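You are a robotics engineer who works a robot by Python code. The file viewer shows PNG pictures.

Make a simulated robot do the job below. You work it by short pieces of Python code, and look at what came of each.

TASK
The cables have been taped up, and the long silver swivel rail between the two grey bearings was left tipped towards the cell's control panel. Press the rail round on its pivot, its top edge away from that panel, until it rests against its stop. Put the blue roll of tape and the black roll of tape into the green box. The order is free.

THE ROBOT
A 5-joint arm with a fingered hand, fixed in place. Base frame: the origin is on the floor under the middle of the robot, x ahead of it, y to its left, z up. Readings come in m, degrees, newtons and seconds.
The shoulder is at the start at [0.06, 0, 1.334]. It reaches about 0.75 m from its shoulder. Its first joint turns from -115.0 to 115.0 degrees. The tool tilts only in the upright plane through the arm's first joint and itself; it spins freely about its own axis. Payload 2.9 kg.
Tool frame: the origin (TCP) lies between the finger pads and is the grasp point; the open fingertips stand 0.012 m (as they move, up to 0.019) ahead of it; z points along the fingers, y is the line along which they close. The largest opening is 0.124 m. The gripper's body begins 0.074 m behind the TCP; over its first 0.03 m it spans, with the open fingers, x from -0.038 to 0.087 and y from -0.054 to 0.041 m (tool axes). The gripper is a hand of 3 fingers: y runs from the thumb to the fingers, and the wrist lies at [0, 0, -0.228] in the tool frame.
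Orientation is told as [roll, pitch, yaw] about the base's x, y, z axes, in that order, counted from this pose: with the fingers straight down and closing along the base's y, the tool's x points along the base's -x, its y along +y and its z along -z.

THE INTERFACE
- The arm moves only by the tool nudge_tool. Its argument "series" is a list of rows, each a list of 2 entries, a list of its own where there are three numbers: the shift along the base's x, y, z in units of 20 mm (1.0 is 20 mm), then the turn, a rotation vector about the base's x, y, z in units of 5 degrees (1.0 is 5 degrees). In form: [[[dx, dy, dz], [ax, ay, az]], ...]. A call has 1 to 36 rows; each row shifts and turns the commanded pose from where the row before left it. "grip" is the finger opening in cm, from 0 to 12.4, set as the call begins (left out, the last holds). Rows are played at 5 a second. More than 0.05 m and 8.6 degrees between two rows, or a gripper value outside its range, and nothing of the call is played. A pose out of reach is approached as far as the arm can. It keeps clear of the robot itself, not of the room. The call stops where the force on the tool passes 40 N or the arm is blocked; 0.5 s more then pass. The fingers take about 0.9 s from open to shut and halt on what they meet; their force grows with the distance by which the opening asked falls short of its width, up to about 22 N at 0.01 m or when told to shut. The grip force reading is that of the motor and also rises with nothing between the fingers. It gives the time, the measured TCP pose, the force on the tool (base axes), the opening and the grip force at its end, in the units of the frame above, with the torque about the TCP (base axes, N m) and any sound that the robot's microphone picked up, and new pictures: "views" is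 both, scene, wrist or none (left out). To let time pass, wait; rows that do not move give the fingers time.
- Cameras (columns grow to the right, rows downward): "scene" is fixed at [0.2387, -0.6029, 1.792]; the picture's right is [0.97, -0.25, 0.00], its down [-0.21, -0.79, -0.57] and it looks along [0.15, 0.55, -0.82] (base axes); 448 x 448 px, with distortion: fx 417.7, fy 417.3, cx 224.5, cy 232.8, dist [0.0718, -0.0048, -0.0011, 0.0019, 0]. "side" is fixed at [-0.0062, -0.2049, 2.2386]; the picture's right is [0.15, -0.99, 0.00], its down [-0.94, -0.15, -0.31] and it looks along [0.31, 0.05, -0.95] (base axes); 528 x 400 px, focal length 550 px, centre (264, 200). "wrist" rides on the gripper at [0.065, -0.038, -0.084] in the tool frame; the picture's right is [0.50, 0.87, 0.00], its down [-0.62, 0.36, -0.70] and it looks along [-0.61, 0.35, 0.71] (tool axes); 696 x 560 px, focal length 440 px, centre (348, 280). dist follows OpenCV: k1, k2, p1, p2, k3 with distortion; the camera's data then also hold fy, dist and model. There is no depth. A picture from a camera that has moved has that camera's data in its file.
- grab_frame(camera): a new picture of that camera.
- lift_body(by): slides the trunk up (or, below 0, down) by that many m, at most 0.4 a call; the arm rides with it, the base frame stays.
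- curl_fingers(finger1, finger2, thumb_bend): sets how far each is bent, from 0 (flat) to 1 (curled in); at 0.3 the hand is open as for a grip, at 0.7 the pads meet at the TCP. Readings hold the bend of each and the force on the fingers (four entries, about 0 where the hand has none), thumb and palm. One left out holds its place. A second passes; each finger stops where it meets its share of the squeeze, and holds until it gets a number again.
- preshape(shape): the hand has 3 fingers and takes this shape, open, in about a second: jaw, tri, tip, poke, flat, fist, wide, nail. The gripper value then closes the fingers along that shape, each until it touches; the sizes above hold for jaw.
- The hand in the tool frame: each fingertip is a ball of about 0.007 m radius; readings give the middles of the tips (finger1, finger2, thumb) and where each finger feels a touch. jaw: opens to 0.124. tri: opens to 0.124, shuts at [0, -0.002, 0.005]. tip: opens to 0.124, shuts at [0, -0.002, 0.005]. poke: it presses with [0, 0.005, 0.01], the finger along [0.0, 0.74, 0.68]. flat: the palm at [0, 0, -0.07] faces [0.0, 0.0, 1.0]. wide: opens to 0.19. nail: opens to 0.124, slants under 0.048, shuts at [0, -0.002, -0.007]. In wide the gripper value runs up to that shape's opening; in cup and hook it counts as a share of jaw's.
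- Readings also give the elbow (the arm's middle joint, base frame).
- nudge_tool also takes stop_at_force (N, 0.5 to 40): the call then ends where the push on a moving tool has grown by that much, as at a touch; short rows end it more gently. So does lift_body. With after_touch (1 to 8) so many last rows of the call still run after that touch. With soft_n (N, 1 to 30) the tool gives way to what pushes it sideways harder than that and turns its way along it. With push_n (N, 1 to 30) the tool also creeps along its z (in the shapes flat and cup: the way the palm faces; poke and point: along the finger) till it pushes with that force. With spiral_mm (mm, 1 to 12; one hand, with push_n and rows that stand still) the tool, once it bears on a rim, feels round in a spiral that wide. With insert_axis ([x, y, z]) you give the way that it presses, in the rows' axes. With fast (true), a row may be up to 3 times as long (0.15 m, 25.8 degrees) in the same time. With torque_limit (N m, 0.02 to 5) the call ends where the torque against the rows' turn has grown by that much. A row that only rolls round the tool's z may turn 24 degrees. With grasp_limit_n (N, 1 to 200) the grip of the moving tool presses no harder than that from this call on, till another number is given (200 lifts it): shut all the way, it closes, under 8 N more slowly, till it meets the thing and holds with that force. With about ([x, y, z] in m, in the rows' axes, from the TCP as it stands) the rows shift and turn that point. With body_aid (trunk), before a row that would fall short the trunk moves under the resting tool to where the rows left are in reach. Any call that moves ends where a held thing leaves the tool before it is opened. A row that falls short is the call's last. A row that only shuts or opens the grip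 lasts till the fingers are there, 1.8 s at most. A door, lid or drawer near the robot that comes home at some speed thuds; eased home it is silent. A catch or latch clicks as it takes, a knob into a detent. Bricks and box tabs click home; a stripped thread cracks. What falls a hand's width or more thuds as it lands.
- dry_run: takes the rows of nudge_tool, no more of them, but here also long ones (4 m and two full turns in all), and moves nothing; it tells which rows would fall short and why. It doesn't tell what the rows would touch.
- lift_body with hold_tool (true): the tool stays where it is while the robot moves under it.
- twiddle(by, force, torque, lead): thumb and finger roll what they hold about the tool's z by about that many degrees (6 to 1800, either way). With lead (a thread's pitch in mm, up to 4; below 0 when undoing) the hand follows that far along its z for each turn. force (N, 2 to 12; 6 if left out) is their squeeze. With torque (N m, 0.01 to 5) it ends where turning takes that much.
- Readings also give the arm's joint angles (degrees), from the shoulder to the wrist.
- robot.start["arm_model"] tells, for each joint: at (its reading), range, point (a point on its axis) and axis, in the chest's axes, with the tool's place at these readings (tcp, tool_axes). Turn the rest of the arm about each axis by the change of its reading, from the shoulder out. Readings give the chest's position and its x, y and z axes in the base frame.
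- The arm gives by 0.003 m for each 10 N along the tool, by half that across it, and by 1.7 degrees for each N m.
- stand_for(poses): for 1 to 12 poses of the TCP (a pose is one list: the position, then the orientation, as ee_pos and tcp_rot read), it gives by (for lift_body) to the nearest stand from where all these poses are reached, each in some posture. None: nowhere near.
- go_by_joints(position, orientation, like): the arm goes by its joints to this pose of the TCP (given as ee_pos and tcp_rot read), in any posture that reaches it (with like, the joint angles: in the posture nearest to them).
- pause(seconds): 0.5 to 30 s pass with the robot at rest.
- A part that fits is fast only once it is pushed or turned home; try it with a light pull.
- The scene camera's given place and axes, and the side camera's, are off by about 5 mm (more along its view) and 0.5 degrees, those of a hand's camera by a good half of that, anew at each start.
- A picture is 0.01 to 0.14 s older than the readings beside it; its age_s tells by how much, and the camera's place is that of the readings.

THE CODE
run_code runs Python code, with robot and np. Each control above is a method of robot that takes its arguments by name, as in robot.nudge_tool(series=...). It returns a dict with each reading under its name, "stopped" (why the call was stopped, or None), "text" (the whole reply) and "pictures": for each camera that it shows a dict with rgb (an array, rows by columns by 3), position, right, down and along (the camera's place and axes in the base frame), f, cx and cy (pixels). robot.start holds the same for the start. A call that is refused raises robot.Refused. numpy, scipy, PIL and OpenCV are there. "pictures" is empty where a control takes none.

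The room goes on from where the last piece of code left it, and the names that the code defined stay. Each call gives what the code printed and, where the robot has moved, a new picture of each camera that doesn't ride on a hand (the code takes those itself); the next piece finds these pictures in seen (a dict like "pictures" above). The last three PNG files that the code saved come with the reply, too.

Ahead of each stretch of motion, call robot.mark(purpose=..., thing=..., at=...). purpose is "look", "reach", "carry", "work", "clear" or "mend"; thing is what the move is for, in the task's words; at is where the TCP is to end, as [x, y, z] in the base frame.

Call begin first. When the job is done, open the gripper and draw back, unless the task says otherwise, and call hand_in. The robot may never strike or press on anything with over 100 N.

Request:
begin()

```text
The code runs in /workdir/runs/start0.
t: 0.0
ee_pos: [0.3726, 0.0964, 1.2907]
tcp_rot: [-0.1, 0.1, 0.0]
ft_force: [-0.1, 0.3, 0.9]
ft_torque: [0.0, 0.04, -0.01]
gripper_width: 0.1238
finger_force: 0.1
shape: jaw
bend: [0.3, 0.3, 0.3]
finger forces: [0.1, 0.1, 0.0, 0.0, 0.0, 0.1]
fingertips: [[0.0597, 0.0336, 0.0051], [-0.0597, 0.0343, 0.0049], [0.0001, -0.0684, 0.005]]
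joint angles: [-16.8, 16.5, 0.0, 104.4, 0.0, 59.1, -73.2]
elbow: [0.1694, 0.0321, 1.607]
trunk travel left (down, up): [-0.875, 0.115]
chest position: [0.0, 0.0025, 1.3329]
chest axes: [[1.0, -0.0004, -0.0003], [0.0004, 1.0, -0.0014], [0.0003, 0.0014, 1.0]]
at 0 s; pictures: scene, side
```

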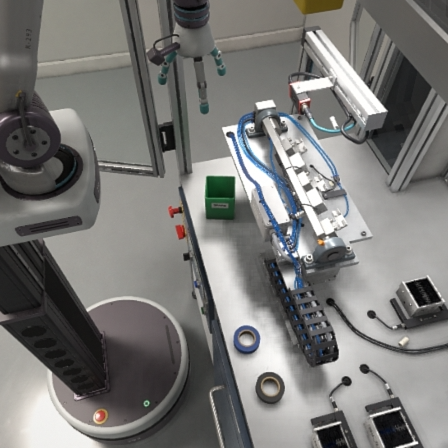

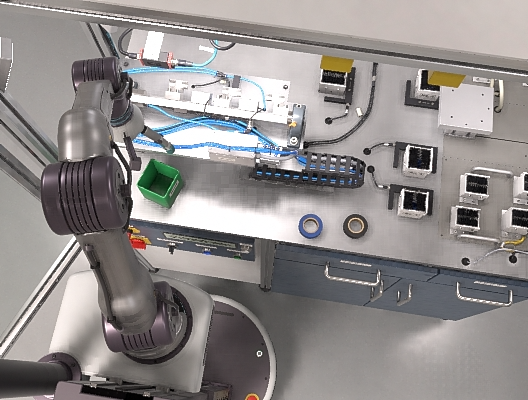

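```python
from PIL import Image
import cv2, json
print(robot.start.keys())
for k,v in robot.start.items():
    if k not in('pictures','text'): print(k,v)
P={}
for c in ['scene','side','wrist']:
    r=robot.grab_frame(camera=c)
    P[c]=r['pictures'][c]
    print(c,{k:v for k,v in P[c].items() if k!='rgb'})
    Image.fromarray(P[c]['rgb']).resize((P[c]['rgb'].shape[1]*(2 if c=='wrist' else 3),P[c]['rgb'].shape[0]*(2 if c=='wrist' else 3)),Image.LANCZOS).save(c+'0.png')
```

```text
dict_keys(['stopped', 'text', 't', 'ee_pos', 'tcp_rot', 'ft_force', 'ft_torque', 'gripper_width', 'finger_force', 'shape', 'bend', 'finger forces', 'fingertips', 'joint angles', 'elbow', 'trunk travel left (down, up)', 'chest position', 'chest axes', 'pictures', 'arm_model'])
stopped None
t 0.0
ee_pos [0.3726, 0.0964, 1.2907]
tcp_rot [-0.1, 0.1, 0.0]
ft_force [-0.1, 0.3, 0.9]
ft_torque [0.0, 0.04, -0.01]
gripper_width 0.1238
finger_force 0.1
shape jaw
bend [0.3, 0.3, 0.3]
finger forces [0.1, 0.1, 0.0, 0.0, 0.0, 0.1]
fingertips [[0.0597, 0.0336, 0.0051], [-0.0597, 0.0343, 0.0049], [0.0001, -0.0684, 0.005]]
joint angles [-16.8, 16.5, 0.0, 104.4, 0.0, 59.1, -73.2]
elbow [0.1694, 0.0321, 1.607]
trunk travel left (down, up) [-0.875, 0.115]
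chest position [0.0, 0.0025, 1.3329]
chest axes [[1.0, -0.0004, -0.0003], [0.0004, 1.0, -0.0014], [0.0003, 0.0014, 1.0]]
arm_model {'at': [-16.8, 16.46, 0.0, 104.38, 0.0, 59.15, -73.17], 'range': [[-112.0, 112.0], [-18.0, 155.0], [0.0, 0.0], [2.0, 147.0], [0.0, 0.0], [-115.0, 115.0], [-172.0, 172.0]], 'point': [[0.0597, -0.0018, -0.0999], [0.0596, -0.0019, 0.0001], [0.0835, 0.0052, 0.0847], [0.1695, 0.0309, 0.2726], [0.2452, 0.0537, 0.2639], [0.3716, 0.092, 0.1851], [0.3716, 0.0921, 0.1151]], 'axis': [[0.0003, 0.0014, -1.0], [-0.2891, 0.9573, 0.0013], [0.0, 0.0, 0.0], [-0.2891, 0.9573, 0.0013], [0.0, 0.0, 0.0], [-0.2891, 0.9573, 0.0013], [0.0004, 0.0015, -1.0]], 'slides': [False, False, False, False, False, False, False], 'tcp': [0.3717, 0.0924, -0.0431], 'tool_axes': [[-1.0, 0.0004, -0.0004], [0.0004, 1.0, 0.0015], [0.0004, 0.0015, -1.0]]}
scene {'position': array([ 0.2387, -0.6029,  1.792 ]), 'right': array([ 0.9673, -0.2536,  0.    ]), 'down': array([-0.2079, -0.793 , -0.5727]), 'along': array([ 0.1452,  0.554 , -0.8198]), 'f': 417.7, 'cx': 224.5, 'cy': 232.8, 'fy': 417.3, 'dist': array([ 0.0718, -0.0048, -0.0011,  0.0019,  0.    ]), 'model': 'radial', 'age_s': 0.116}
side {'position': array([-0.0062, -0.2049,  2.2386]), 'right': array([ 0.1528, -0.9883,  0.    ]), 'down': array([-0.9386, -0.1451, -0.313 ]), 'along': array([ 0.3093,  0.0478, -0.9498]), 'f': 549.5, 'cx': 264.0, 'cy': 200.0, 'age_s': 0.061}
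wrist {'position': array([0.3083, 0.0594, 1.3727]), 'right': array([-4.990e-01,  8.666e-01, -7.000e-04]), 'down': array([0.6175, 0.3561, 0.7014]), 'along': array([ 0.608 ,  0.3495, -0.7129]), 'f': 440.3, 'cx': 348.0, 'cy': 280.0, 'age_s': 0.049}
at 0 s; pictures: scene0.png, side0.png, wrist0.png
```

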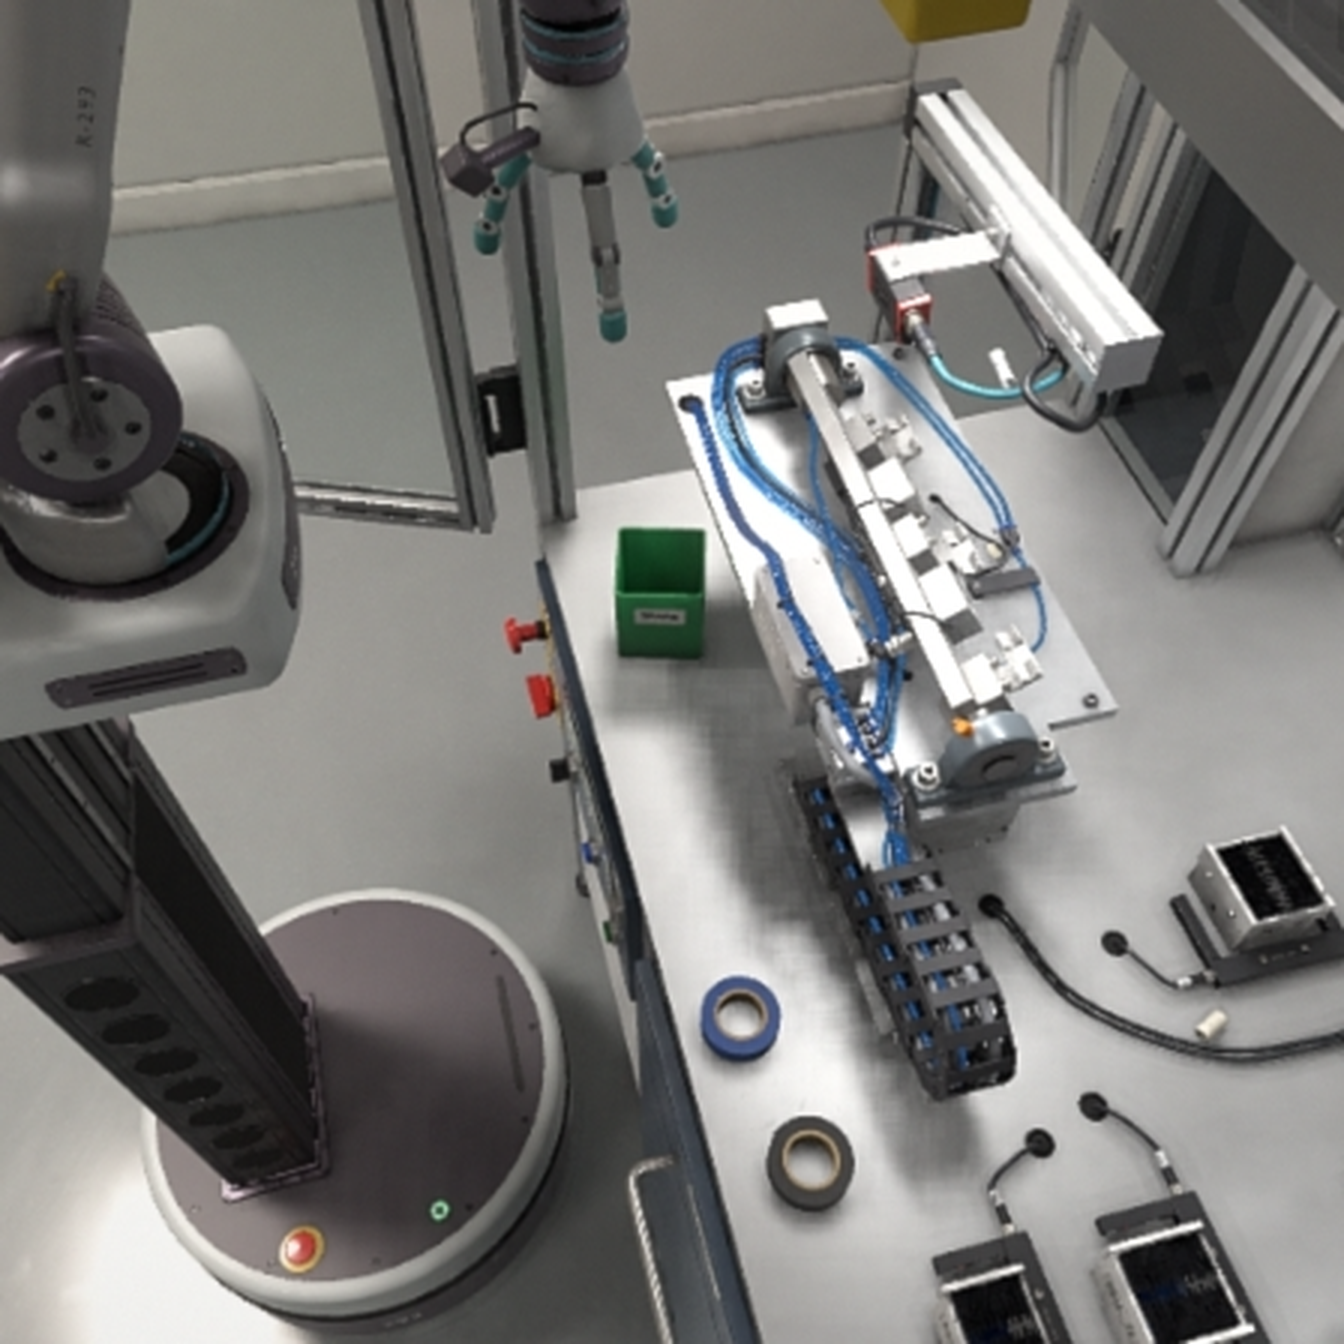

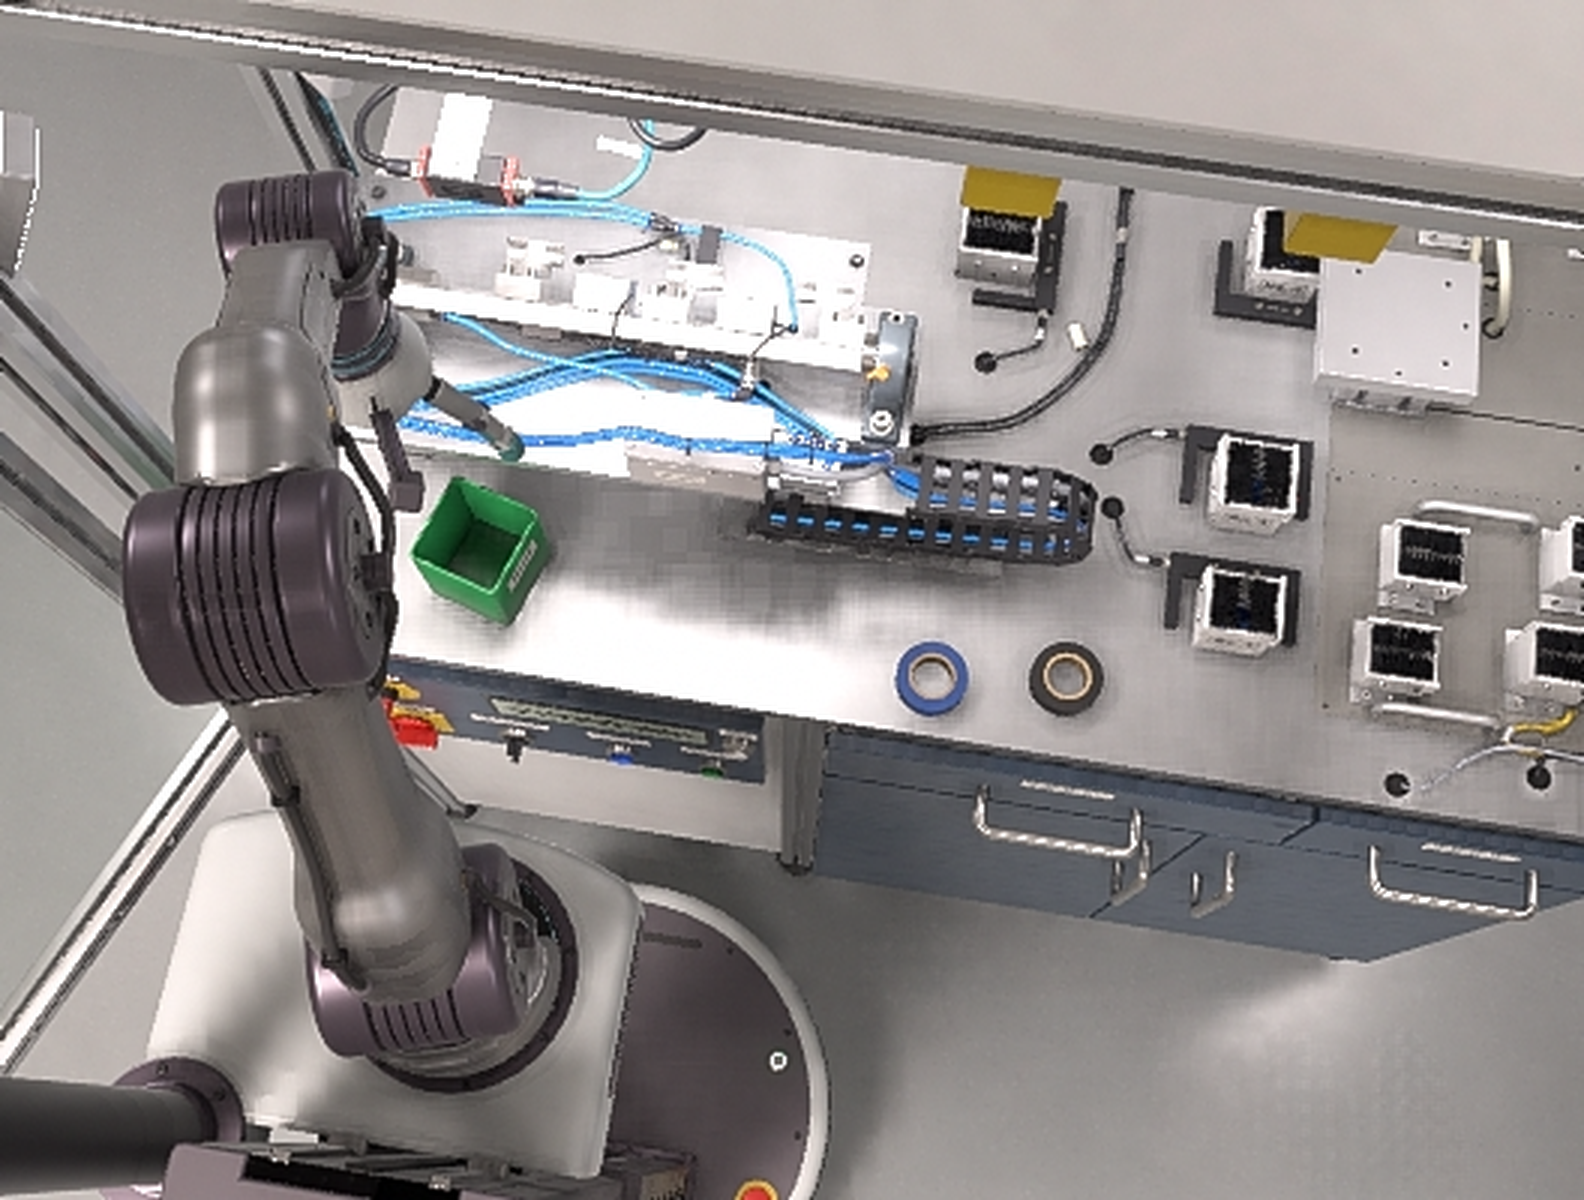

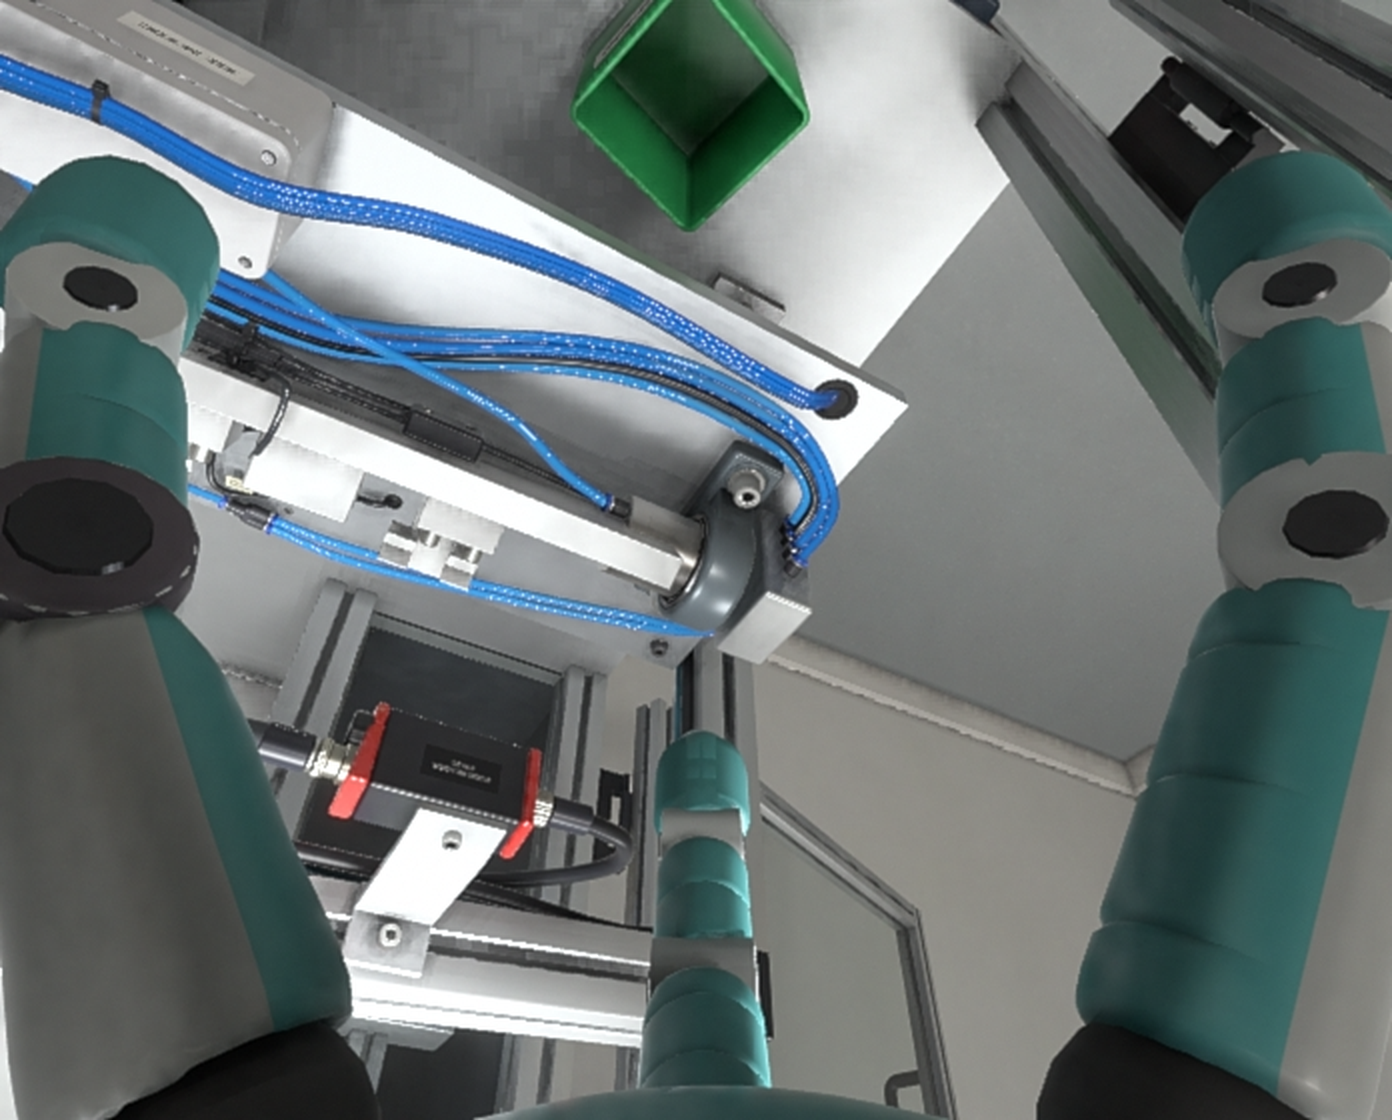

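```python
def ray(cam,uv):
    u,v=uv
    if 'dist' in cam:
        K=np.array([[cam['f'],0,cam['cx']],[0,cam['fy'],cam['cy']],[0,0,1]])
        x,y=cv2.undistortPoints(np.array([[[u,v]]],float),K,np.array(cam['dist']))[0,0]
    else:
        x,y=(u-cam['cx'])/cam['f'],(v-cam['cy'])/cam['f']
    d=cam['along']+x*cam['right']+y*cam['down']
    return np.array(cam['position']),d/np.linalg.norm(d)
def proj(cam,p):
    q=np.array(p,float)-cam['position']
    c=np.array([q@cam['right'],q@cam['down'],q@cam['along']])
    if 'dist' in cam:
        K=np.array([[cam['f'],0,cam['cx']],[0,cam['fy'],cam['cy']],[0,0,1]])
        return cv2.projectPoints(c[None],np.zeros(3),np.zeros(3),K,np.array(cam['dist']))[0][0,0]
    return np.array([cam['cx']+cam['f']*c[0]/c[2],cam['cy']+cam['f']*c[1]/c[2]])
def tri(*obs):
    A=np.zeros((3,3));b=np.zeros(3)
    for cam,uv in obs:
        o,d=ray(cam,uv);M=np.eye(3)-np.outer(d,d);A+=M;b+=M@o
    p=np.linalg.solve(A,b)
    return p.round(4),[ (proj(c,p)-uv).round(1) for c,uv in obs]
def onz(cam,uv,z):
    o,d=ray(cam,uv);return (o+d*(z-o[2])/d[2]).round(4)
from PIL import ImageDraw
def crop(cam,box,s,name,grid=10,pts=None):
    im=Image.fromarray(cam['rgb']).crop(box).resize(((box[2]-box[0])*s,(box[3]-box[1])*s),Image.BICUBIC)
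    d=ImageDraw.Draw(im)
    if grid:
        for u in range((box[0]//grid+1)*grid,box[2],grid):
            X=(u-box[0]+.5)*s; d.line([X,0,X,8],fill='red'); d.text((X+2,8),str(u),fill='red')
        for v in range((box[1]//grid+1)*grid,box[3],grid):
            Y=(v-box[1]+.5)*s; d.line([0,Y,8,Y],fill='red'); d.text((10,Y-5),str(v),fill='red')
    if pts is not None:
        for p in pts:
            u,v=proj(cam,p);X=(u-box[0]+.5)*s;Y=(v-box[1]+.5)*s
            d.ellipse([X-2,Y-2,X+2,Y+2],fill='magenta')
    im.save(name)
crop(P['scene'],(190,80,390,300),6,'a.png')
crop(P['side'],(110,50,330,220),6,'b.png')
crop(P['wrist'],(80,130,440,360),4,'c.png',grid=20)
s3=lambda X,Y:((X+.5)/3-.5,(Y+.5)/3-.5)
s2=lambda X,Y:((X+.5)/2-.5,(Y+.5)/2-.5)
sc,sd,wr=P['scene'],P['side'],P['wrist']
print('blue',tri((sc,s3(741,1014)),(sd,s3(932,677))))
print('black',tri((sc,s3(811,1159)),(sd,s3(1067,677))))
print('nipple',tri((sc,s3(961,726)),(sd,s3(877,374))))
print('plate hole',tri((sc,s3(1091,701)),(sd,s3(856,261))))
print('grommet',tri((sc,s3(689,403)),(wr,s2(836,399))))
print('plate corner',tri((sc,s3(667,382)),(wr,s2(907,405))))
print('box far right',tri((sc,s3(704,530)),(sd,s3(457,478)),(wr,s2(690,229))))
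print('box far left',tri((sc,s3(620,529)),(sd,s3(412,556)),(wr,s2(808,117))))
print('box near right',tri((sc,s3(704,595)),(sd,s3(538,513)),(wr,s2(573,110))))
print('box near left',tri((sc,s3(617,594)),(sd,s3(497,594))))
```

```text
blue (array([ 0.3858, -0.2677,  0.8573]), [array([ 2.6, -2. ]), array([0.5, 2.9])])
black (array([ 0.4036, -0.3835,  0.8583]), [array([ 2.7, -2.2]), array([0.6, 2.9])])
nipple (array([ 0.561 , -0.1832,  1.0686]), [array([ 3.3, -1.9]), array([-0.2,  3.4])])
plate hole (array([ 0.6935, -0.1495,  1.0039]), [array([ 3.5, -1.8]), array([-0.4,  3.4])])
grommet (array([0.4752, 0.2318, 1.022 ]), [array([ 1.6, -1.6]), array([ 1.3, -6.4])])
plate corner (array([0.4626, 0.2641, 1.0209]), [array([ 1.3, -1.4]), array([ 1.2, -5.5])])
box far right (array([0.4736, 0.1541, 0.9405]), [array([ 3. , -2.2]), array([1.4, 3.2]), array([ 3.2, -1.1])])
box far left (array([0.4003, 0.1764, 0.938 ]), [array([ 3.2, -2. ]), array([1.6, 3.1]), array([ 4.7, -1.7])])
box near right (array([0.4526, 0.0799, 0.9406]), [array([ 2.9, -2.3]), array([1.4, 3.4]), array([ 2.8, -0.6])])
box near left (array([0.3779, 0.1027, 0.9361]), [array([ 2.6, -1.8]), array([0.3, 3.3])])
at 0 s; pictures: a.png, b.png, c.png
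```

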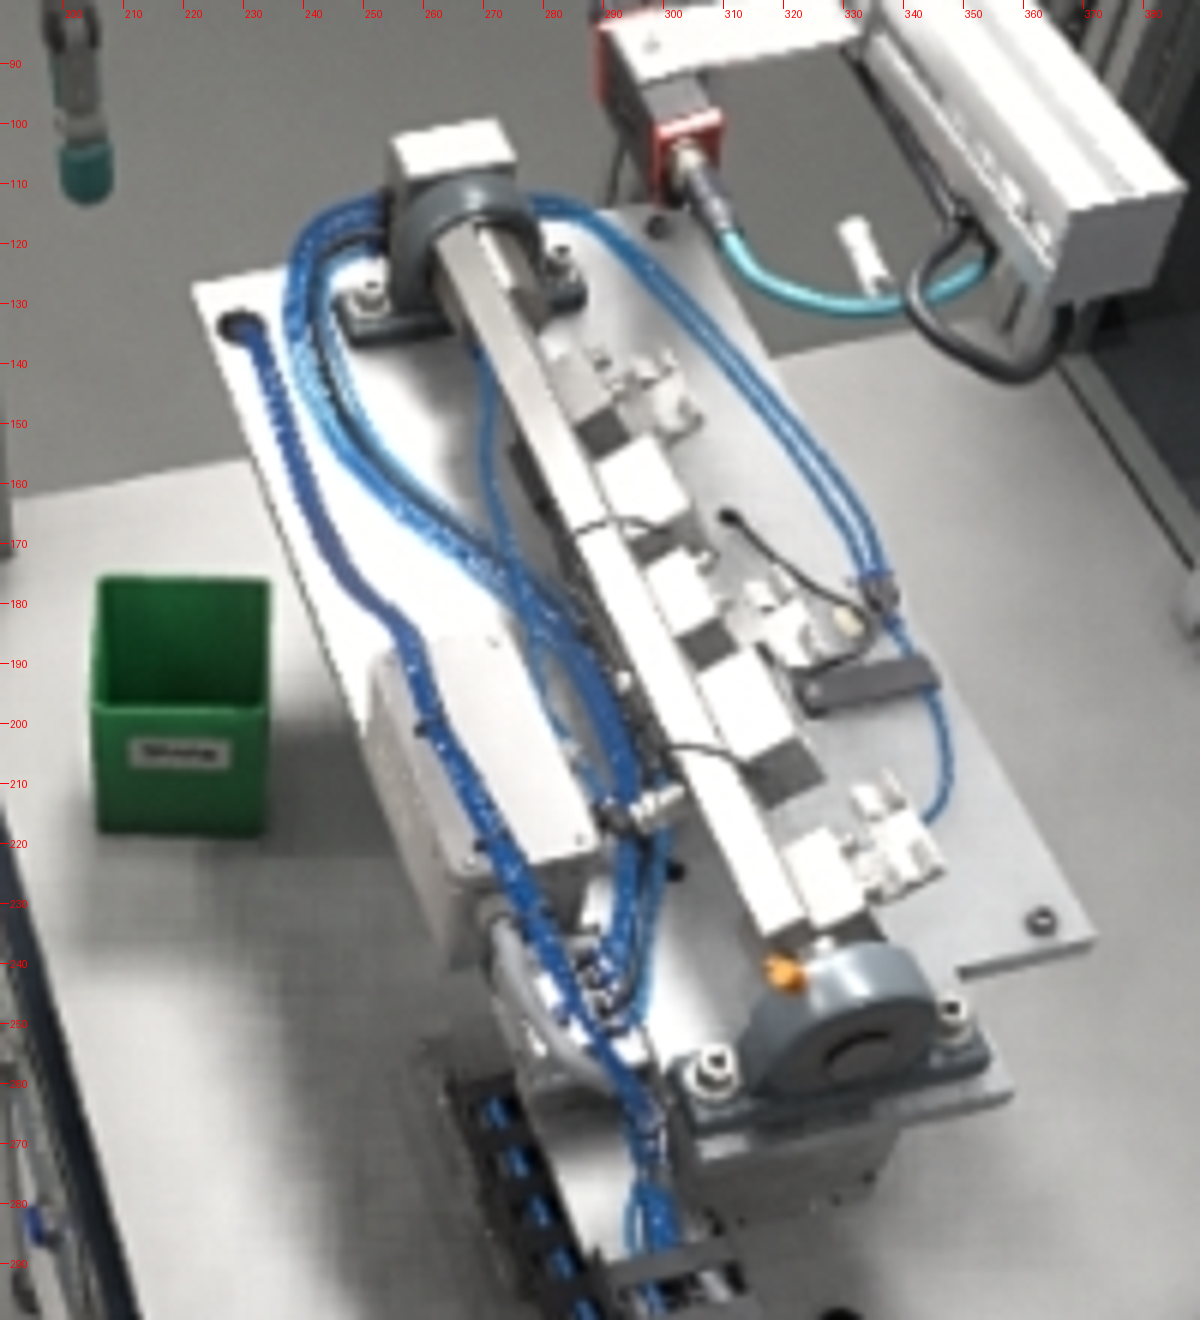

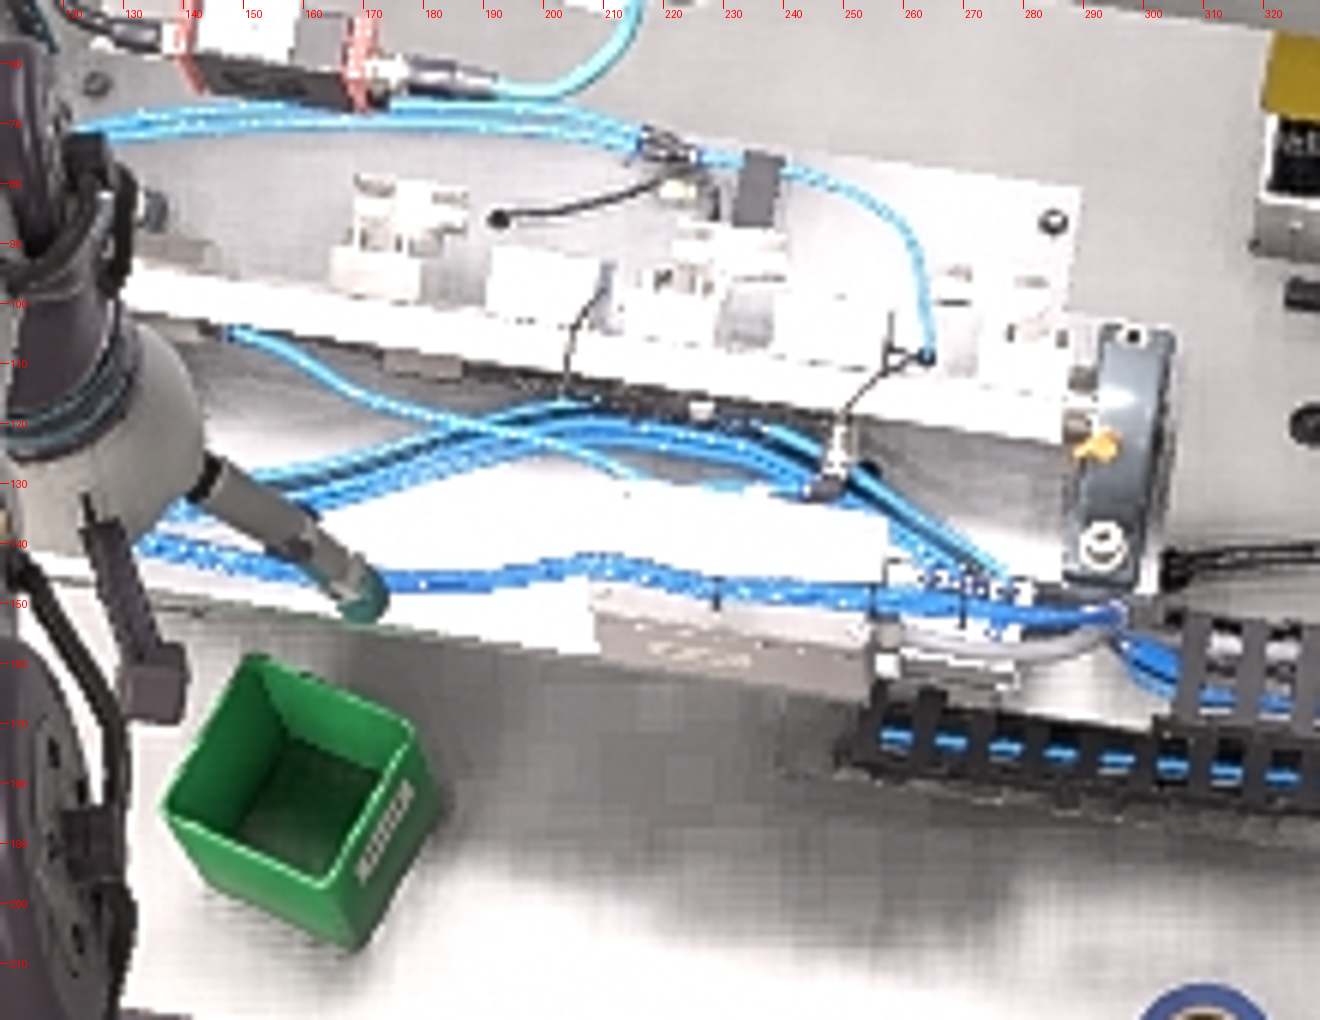

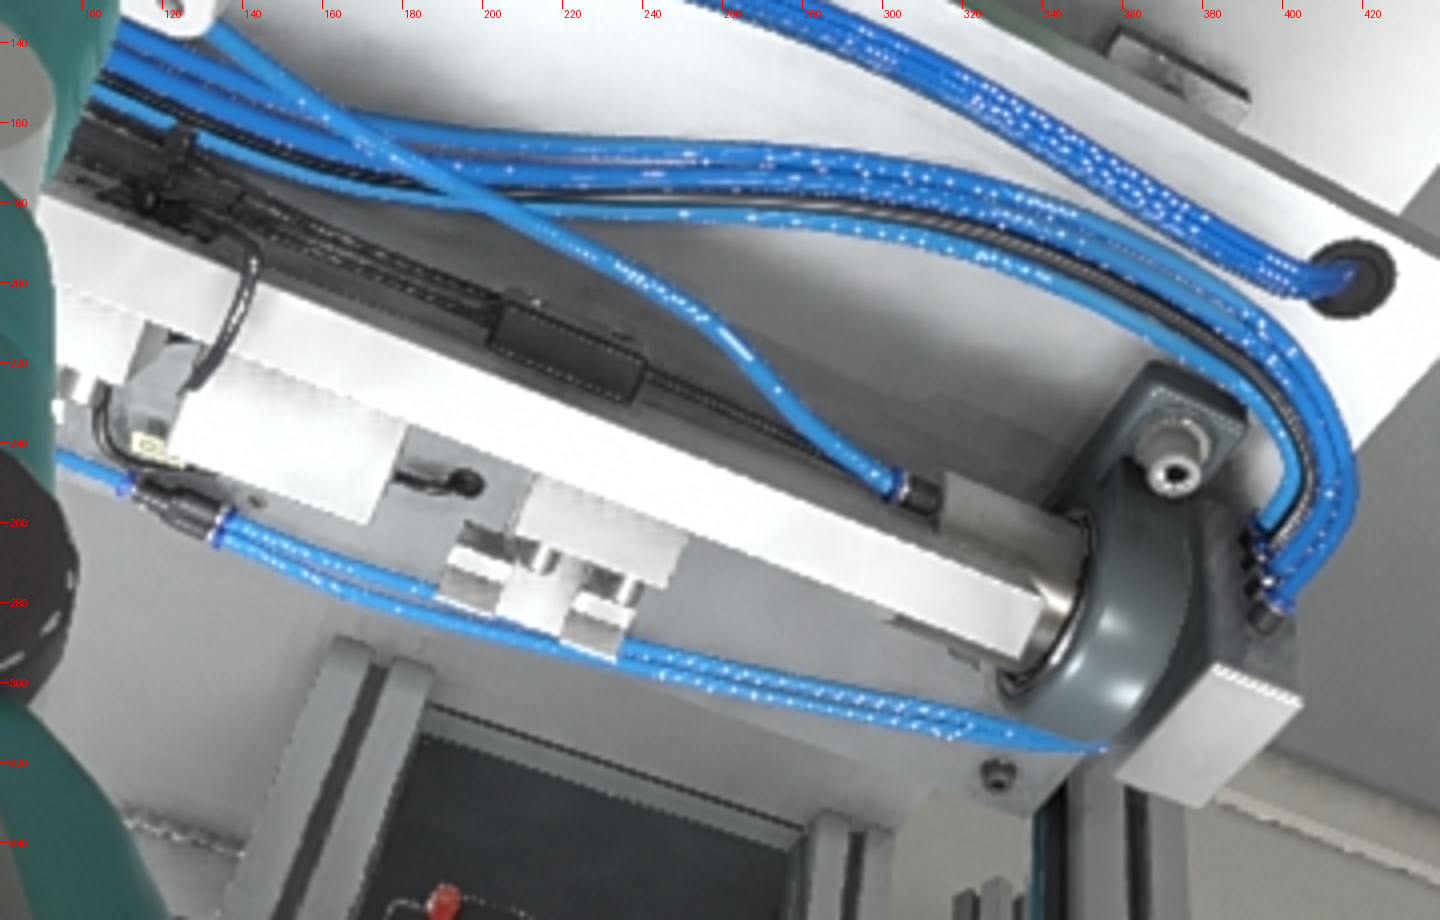

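```python
from scipy.spatial.transform import Rotation as Rot
R0=np.diag([-1.,1,-1])
def toolR(rpy): return Rot.from_euler('xyz',rpy,degrees=True).as_matrix()@R0
def tips(r):
    R=toolR(r['tcp_rot']); return [np.array(r['ee_pos'])+R@np.array(t) for t in r['fingertips']]
T0=tips(robot.start)
print(T0,[proj(sc,t) for t in T0],[proj(sd,t) for t in T0],[proj(wr,t) for t in T0])
crop(sc,(140,40,290,145),9,'a.png',pts=T0)
crop(sc,(220,310,310,415),10,'b.png')
crop(sd,(285,200,385,250),12,'c.png')
```

```text
[array([0.31289109, 0.12999105, 1.28564557]), array([0.43229125, 0.1306914 , 1.28563595]), array([0.37249148, 0.02799138, 1.28581957])] [array([166.68874125,  77.18840218]), array([225.22899507,  67.76177659]), array([208.16383696, 105.02770408])] [array([111.93619036, 173.1576249 ]), array([126.38292957, 115.7729531 ]), array([172.36325217, 151.59645187])] [array([637.90113664, 117.26798078]), array([347.91982426, 390.86680576]), array([ 58.39399984, 121.05866714])]
at 0 s; pictures: a.png, b.png, c.png
```

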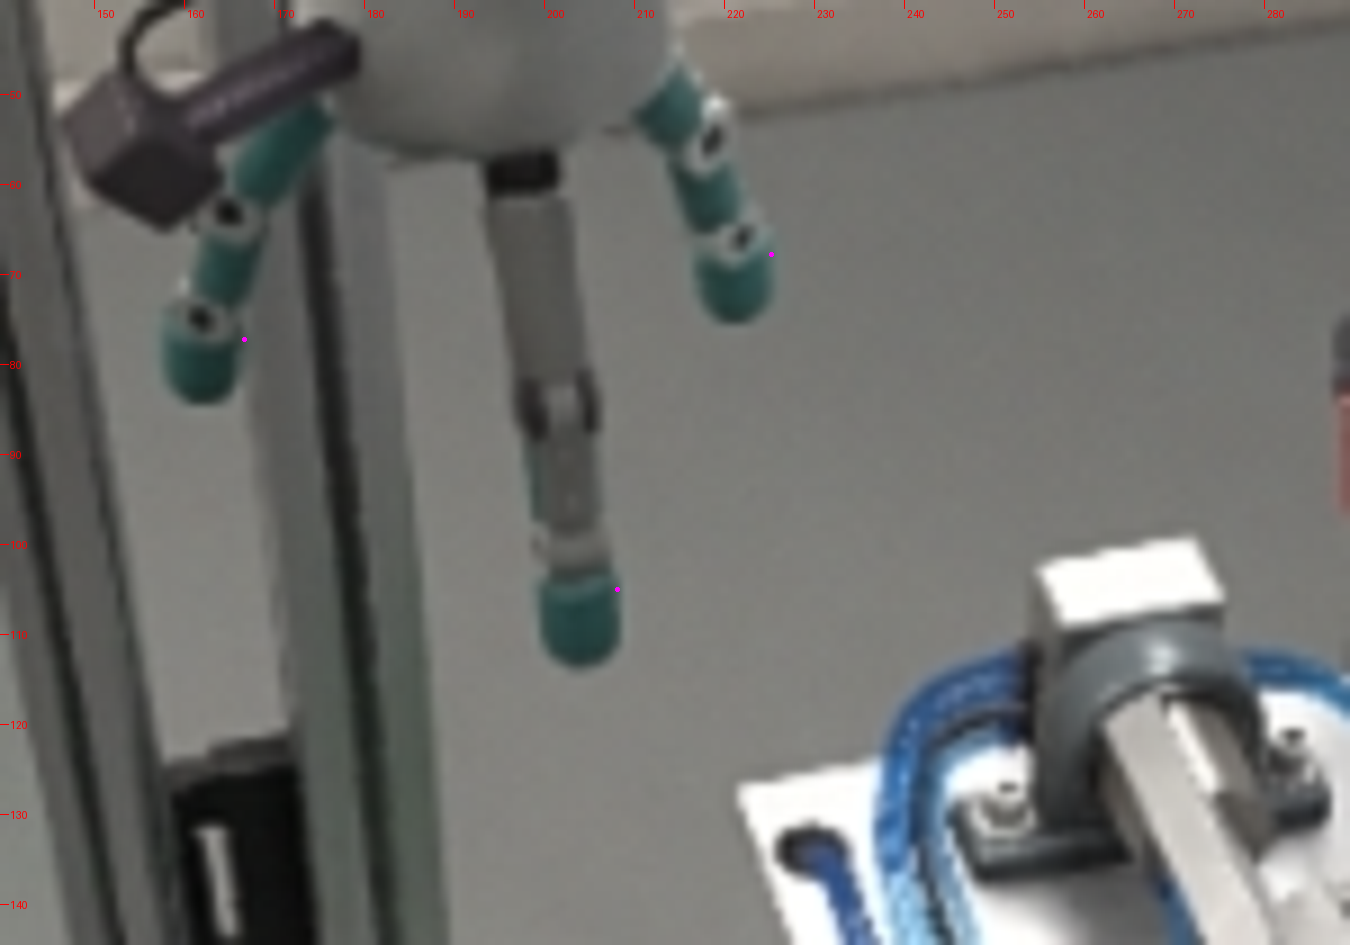

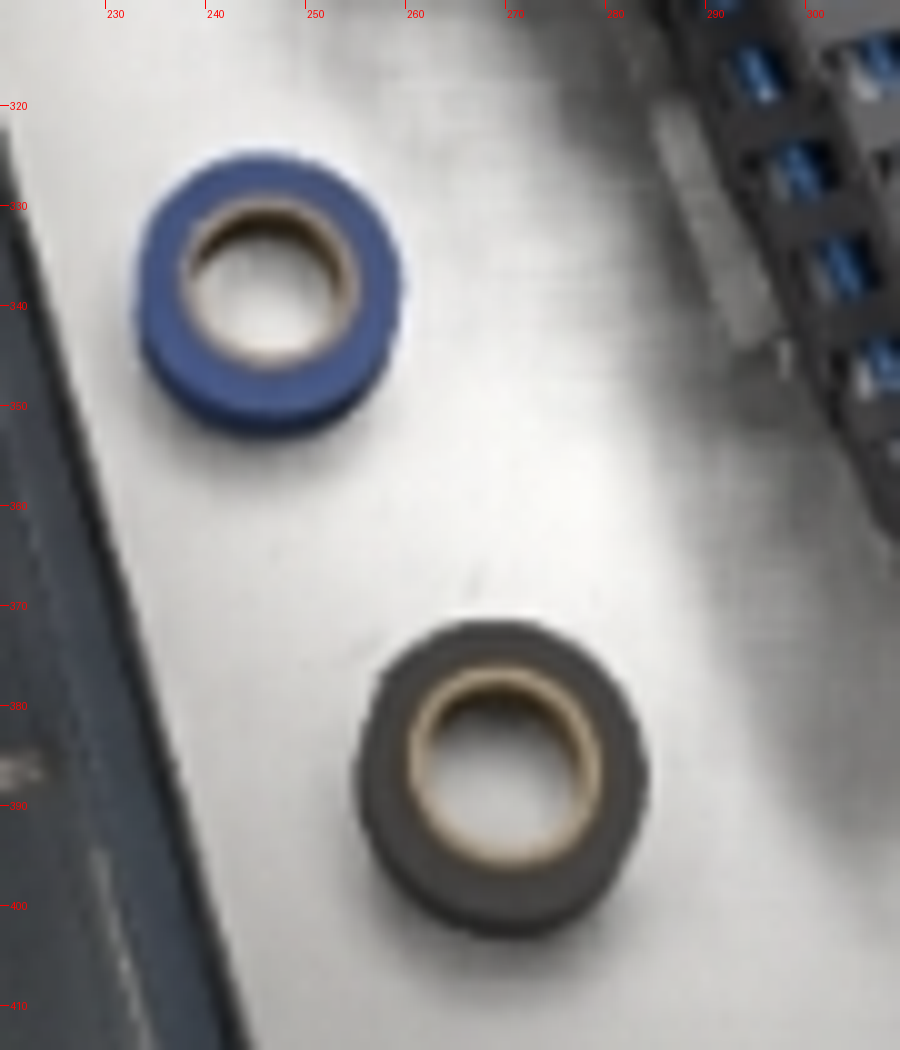

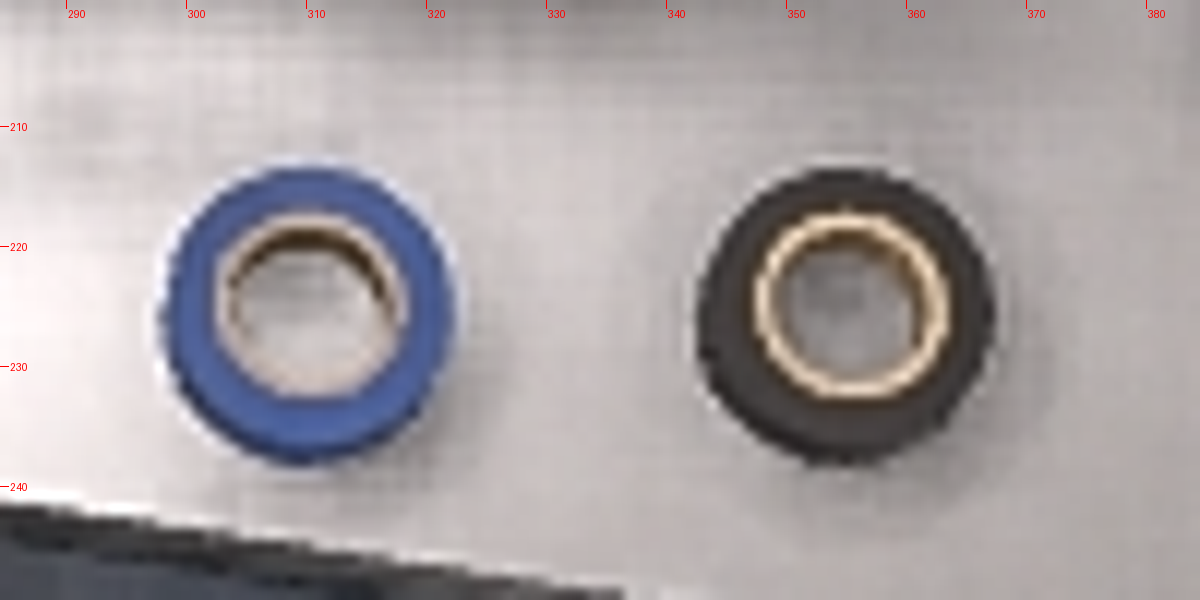

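```python
from scipy.optimize import least_squares
def adj(cam,p):
    c=dict(cam); M=np.array([cam['right'],cam['down'],cam['along']]).T
    U,S,Vt=np.linalg.svd(M);M=U@Vt
    M2=M@Rot.from_rotvec(np.radians(p[3:6])).as_matrix()
    c['position']=cam['position']+M@p[:3]; c['right'],c['down'],c['along']=M2.T
    return c
cams={'sc':sc,'sd':sd,'w0':wr}
grp={'sc':0,'sd':1,'w0':2}
ties={
'blue':{'sc':(246.5,337.7),'sd':(310.3,225.0)},
'black':{'sc':(270,386),'sd':(355.5,224.8)},
'nip':{'sc':(320.3,241.5),'sd':(292,123.8)},
'ph':{'sc':(363,233),'sd':(284.8,86.3)},
'phf':{'sc':(299,117.3),'sd':(125.5,63.5),'w0':(328.8,323)},
'grom':{'sc':(229.7,133.6),'w0':(417.7,199)},
'pc':{'sc':(221.7,126.9),'w0':(453.3,202.3)},
'bfl':{'sc':(251.5,127.2),'w0':(373,247.5)},
'bnl':{'sc':(308.8,256.2),'sd':(293.3,139.5)},
'bnr':{'sc':(348.2,247),'sd':(298.3,105.3)},
'ch':{'sc':(311,165.3),'sd':(192.6,85.8),'w0':(196,250)},
'box_fr':{'sc':(234.2,176),'sd':(151.5,158.7),'w0':(344.7,114)},
'box_fl':{'sc':(206.2,176),'sd':(137,184),'w0':(403.5,58.3)},
'box_nr':{'sc':(234.2,197.8),'sd':(178,170.3),'w0':(286.3,54.8)},
'box_nl':{'sc':(205,197.5),'sd':(163.8,197)},
'k_fl':{'sc':(255,102.5),'w0':(405,305)},
'k_nl':{'sc':(258,109.3),'w0':(383,295.3)},
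'k_nr':{'sc':(275.3,106.3),'w0':(358.5,323.3)},
'k_fr':{'sc':(272.3,99.5),'w0':(380,331)},
'scr':{'sc':(298,87),'w0':(225.5,420)},
'jb1':{'sc':(271.7,186.5),'w0':(122,130.5),'sd':(214,131.7)},
'g1':{'sc':s3(991,905),'sd':s3(916,434)},
'g2':{'sc':s3(1114,943),'sd':s3(986,362)},
'g3':{'sc':s3(1093,1106),'sd':s3(1102,454)},
'g4':{'sc':s3(1040,1143),'sd':s3(1112,508)},
}
known=[('sc',T0[0],(162,80.3),.7),('sc',T0[1],(221.2,71.2),.7),('sc',T0[2],(204,109.2),.7),('sd',T0[2],(170.3,149.3),.7),('w0',T0[1],(351.2,388.5),2)]
def BA():
    names=list(ties)
    X0=np.array([tri(*[(cams[c],uv) for c,uv in ties[n].items()])[0] for n in names])
    sig=np.array([.005,.005,.008,.5,.5,.5]*2+[.003,.003,.004,.3,.3,.3])
    def res(x):
        C={k:adj(cams[k],x[6*grp[k]:6*grp[k]+6]) for k in cams}
        X=x[18:].reshape(-1,3); r=list(x[:18]/sig)
        for n,p in zip(names,X):
            for c,uv in ties[n].items(): r+=list((proj(C[c],p)-uv)/(.5 if c[0]=='s' else 1.))
        for c,p,uv,s in known: r+=list((proj(C[c],p)-uv)/s)
        return np.array(r)
    s=least_squares(res,np.r_[np.zeros(18),X0.ravel()],loss='soft_l1',x_scale=np.r_[sig,np.ones(X0.size)*.005])
    C={k:adj(cams[k],s.x[6*grp[k]:6*grp[k]+6]) for k in cams}
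    X=dict(zip(names,s.x[18:].reshape(-1,3)))
    print(s.x[:18].reshape(3,6).round(4),s.cost)
    for n in names: print(n,X[n].round(4),[(c,(proj(C[c],X[n])-uv).round(1).tolist()) for c,uv in ties[n].items()])
    print([(proj(C[c],p)-uv).round(1) for c,p,uv,_ in known])
    return C,X,s.x[:18].reshape(3,6)
C,X,D=BA()
```

```text
[[ 1.000e-03 -5.000e-03 -2.700e-03  6.700e-02  5.413e-01 -2.610e-02]
 [-1.700e-03 -8.000e-04  5.100e-03 -2.326e-01  2.918e-01 -1.723e-01]
 [-1.300e-03 -1.000e-04 -7.000e-04 -2.713e-01  1.613e-01  2.337e-01]] 6.898108371961811
blue [ 0.3887 -0.2707  0.8644] [('sc', [-0.1, 0.0]), ('sd', [-0.0, -0.1])]
black [ 0.4066 -0.3861  0.8654] [('sc', [0.1, -0.0]), ('sd', [0.0, 0.1])]
nip [ 0.5618 -0.187   1.078 ] [('sc', [-0.0, 0.0]), ('sd', [0.0, -0.0])]
ph [ 0.6913 -0.1541  1.0162] [('sc', [0.0, -0.0]), ('sd', [-0.0, 0.0])]
phf [0.6902 0.2518 1.0195] [('sc', [0.1, 0.0]), ('sd', [0.1, 0.1]), ('w0', [0.3, 0.3])]
grom [0.4853 0.2386 1.0183] [('sc', [-0.2, 0.2]), ('w0', [-0.1, 0.3])]
pc [0.4717 0.2714 1.0171] [('sc', [-0.1, 0.1]), ('w0', [-0.0, 0.2])]
bfl [0.5407 0.2215 1.0431] [('sc', [-0.0, 0.0]), ('w0', [-0.0, 0.0])]
bnl [ 0.5397 -0.1952  1.0418] [('sc', [-0.1, 0.1]), ('sd', [0.0, -0.1])]
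bnr [ 0.6299 -0.1948  1.0424] [('sc', [0.1, -0.1]), ('sd', [-0.0, 0.1])]
ch [0.6556 0.0727 1.0175] [('sc', [-0.1, 0.1]), ('sd', [0.2, 0.1]), ('w0', [0.2, 0.5])]
box_fr [0.4761 0.1525 0.9436] [('sc', [-0.1, 0.1]), ('sd', [-0.1, -0.2]), ('w0', [-0.1, -0.1])]
box_fl [0.4038 0.1738 0.942 ] [('sc', [0.5, -0.2]), ('sd', [-0.1, 0.1]), ('w0', [0.1, -0.4])]
box_nr [0.4554 0.0794 0.9418] [('sc', [-0.2, 0.0]), ('sd', [0.3, 0.2]), ('w0', [0.1, 0.6])]
box_nl [0.3814 0.1009 0.9405] [('sc', [0.0, -0.0]), ('sd', [0.0, 0.0])]
k_fl [0.5632 0.2713 1.0795] [('sc', [-0.0, 0.1]), ('w0', [0.0, 0.1])]
k_nl [0.5637 0.2457 1.0776] [('sc', [-0.0, 0.0]), ('w0', [0.0, 0.0])]
k_nr [0.6121 0.2465 1.0773] [('sc', [0.1, -0.2]), ('w0', [-0.1, -0.4])]
k_fr [0.6125 0.2737 1.0774] [('sc', [-0.0, 0.1]), ('w0', [0.0, 0.2])]
scr [0.6082 0.129  1.2185] [('sc', [0.0, -0.2]), ('w0', [-0.1, -0.2])]
jb1 [ 0.5184 -0.0098  1.0676] [('sc', [0.5, -0.2]), ('w0', [-0.1, -0.9]), ('sd', [-0.3, -0.1])]
g1 [ 0.6179 -0.2277  0.8492] [('sc', [-0.0, 0.0]), ('sd', [0.0, -0.0])]
g2 [ 0.7008 -0.2825  0.8474] [('sc', [0.1, -0.0]), ('sd', [-0.0, 0.1])]
g3 [ 0.625  -0.3978  0.8486] [('sc', [0.0, -0.0]), ('sd', [-0.0, 0.0])]
g4 [ 0.5763 -0.4123  0.8449] [('sc', [-0.2, 0.1]), ('sd', [-0.0, -0.3])]
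[array([0.4, 0.3]), array([-0.4,  0.2]), array([-0.2, -0.6]), array([-0.2, -0.1]), array([-0.6,  0. ])]
at 0 s; pictures: none, as the robot has not moved
```

```python
def avg(c,n=6):
    fr=[robot.grab_frame(camera=c)['pictures'][c] for _ in range(n)]
    d=dict(fr[0]); d['rgb']=np.mean([f['rgb'] for f in fr],0).round().astype(np.uint8); return d
def cal(cam,name): return adj(cam,D[{'scene':0,'side':1,'wrist':2}[name]])
def gam(cam,g):
    d=dict(cam); d['rgb']=(255*(cam['rgb']/255.)**g).astype(np.uint8); return d
S=cal(avg('scene'),'scene'); Sd=cal(avg('side'),'side'); W0=cal(avg('wrist'),'wrist')
crop(gam(S,2.2),(280,180,370,275),13,'a.png')
crop(gam(S,2.2),(240,95,330,190),13,'b.png')
crop(gam(Sd,3.5),(160,70,310,145),10,'c.png')
```

```text
at 0 s; pictures: a.png, b.png, c.png
```

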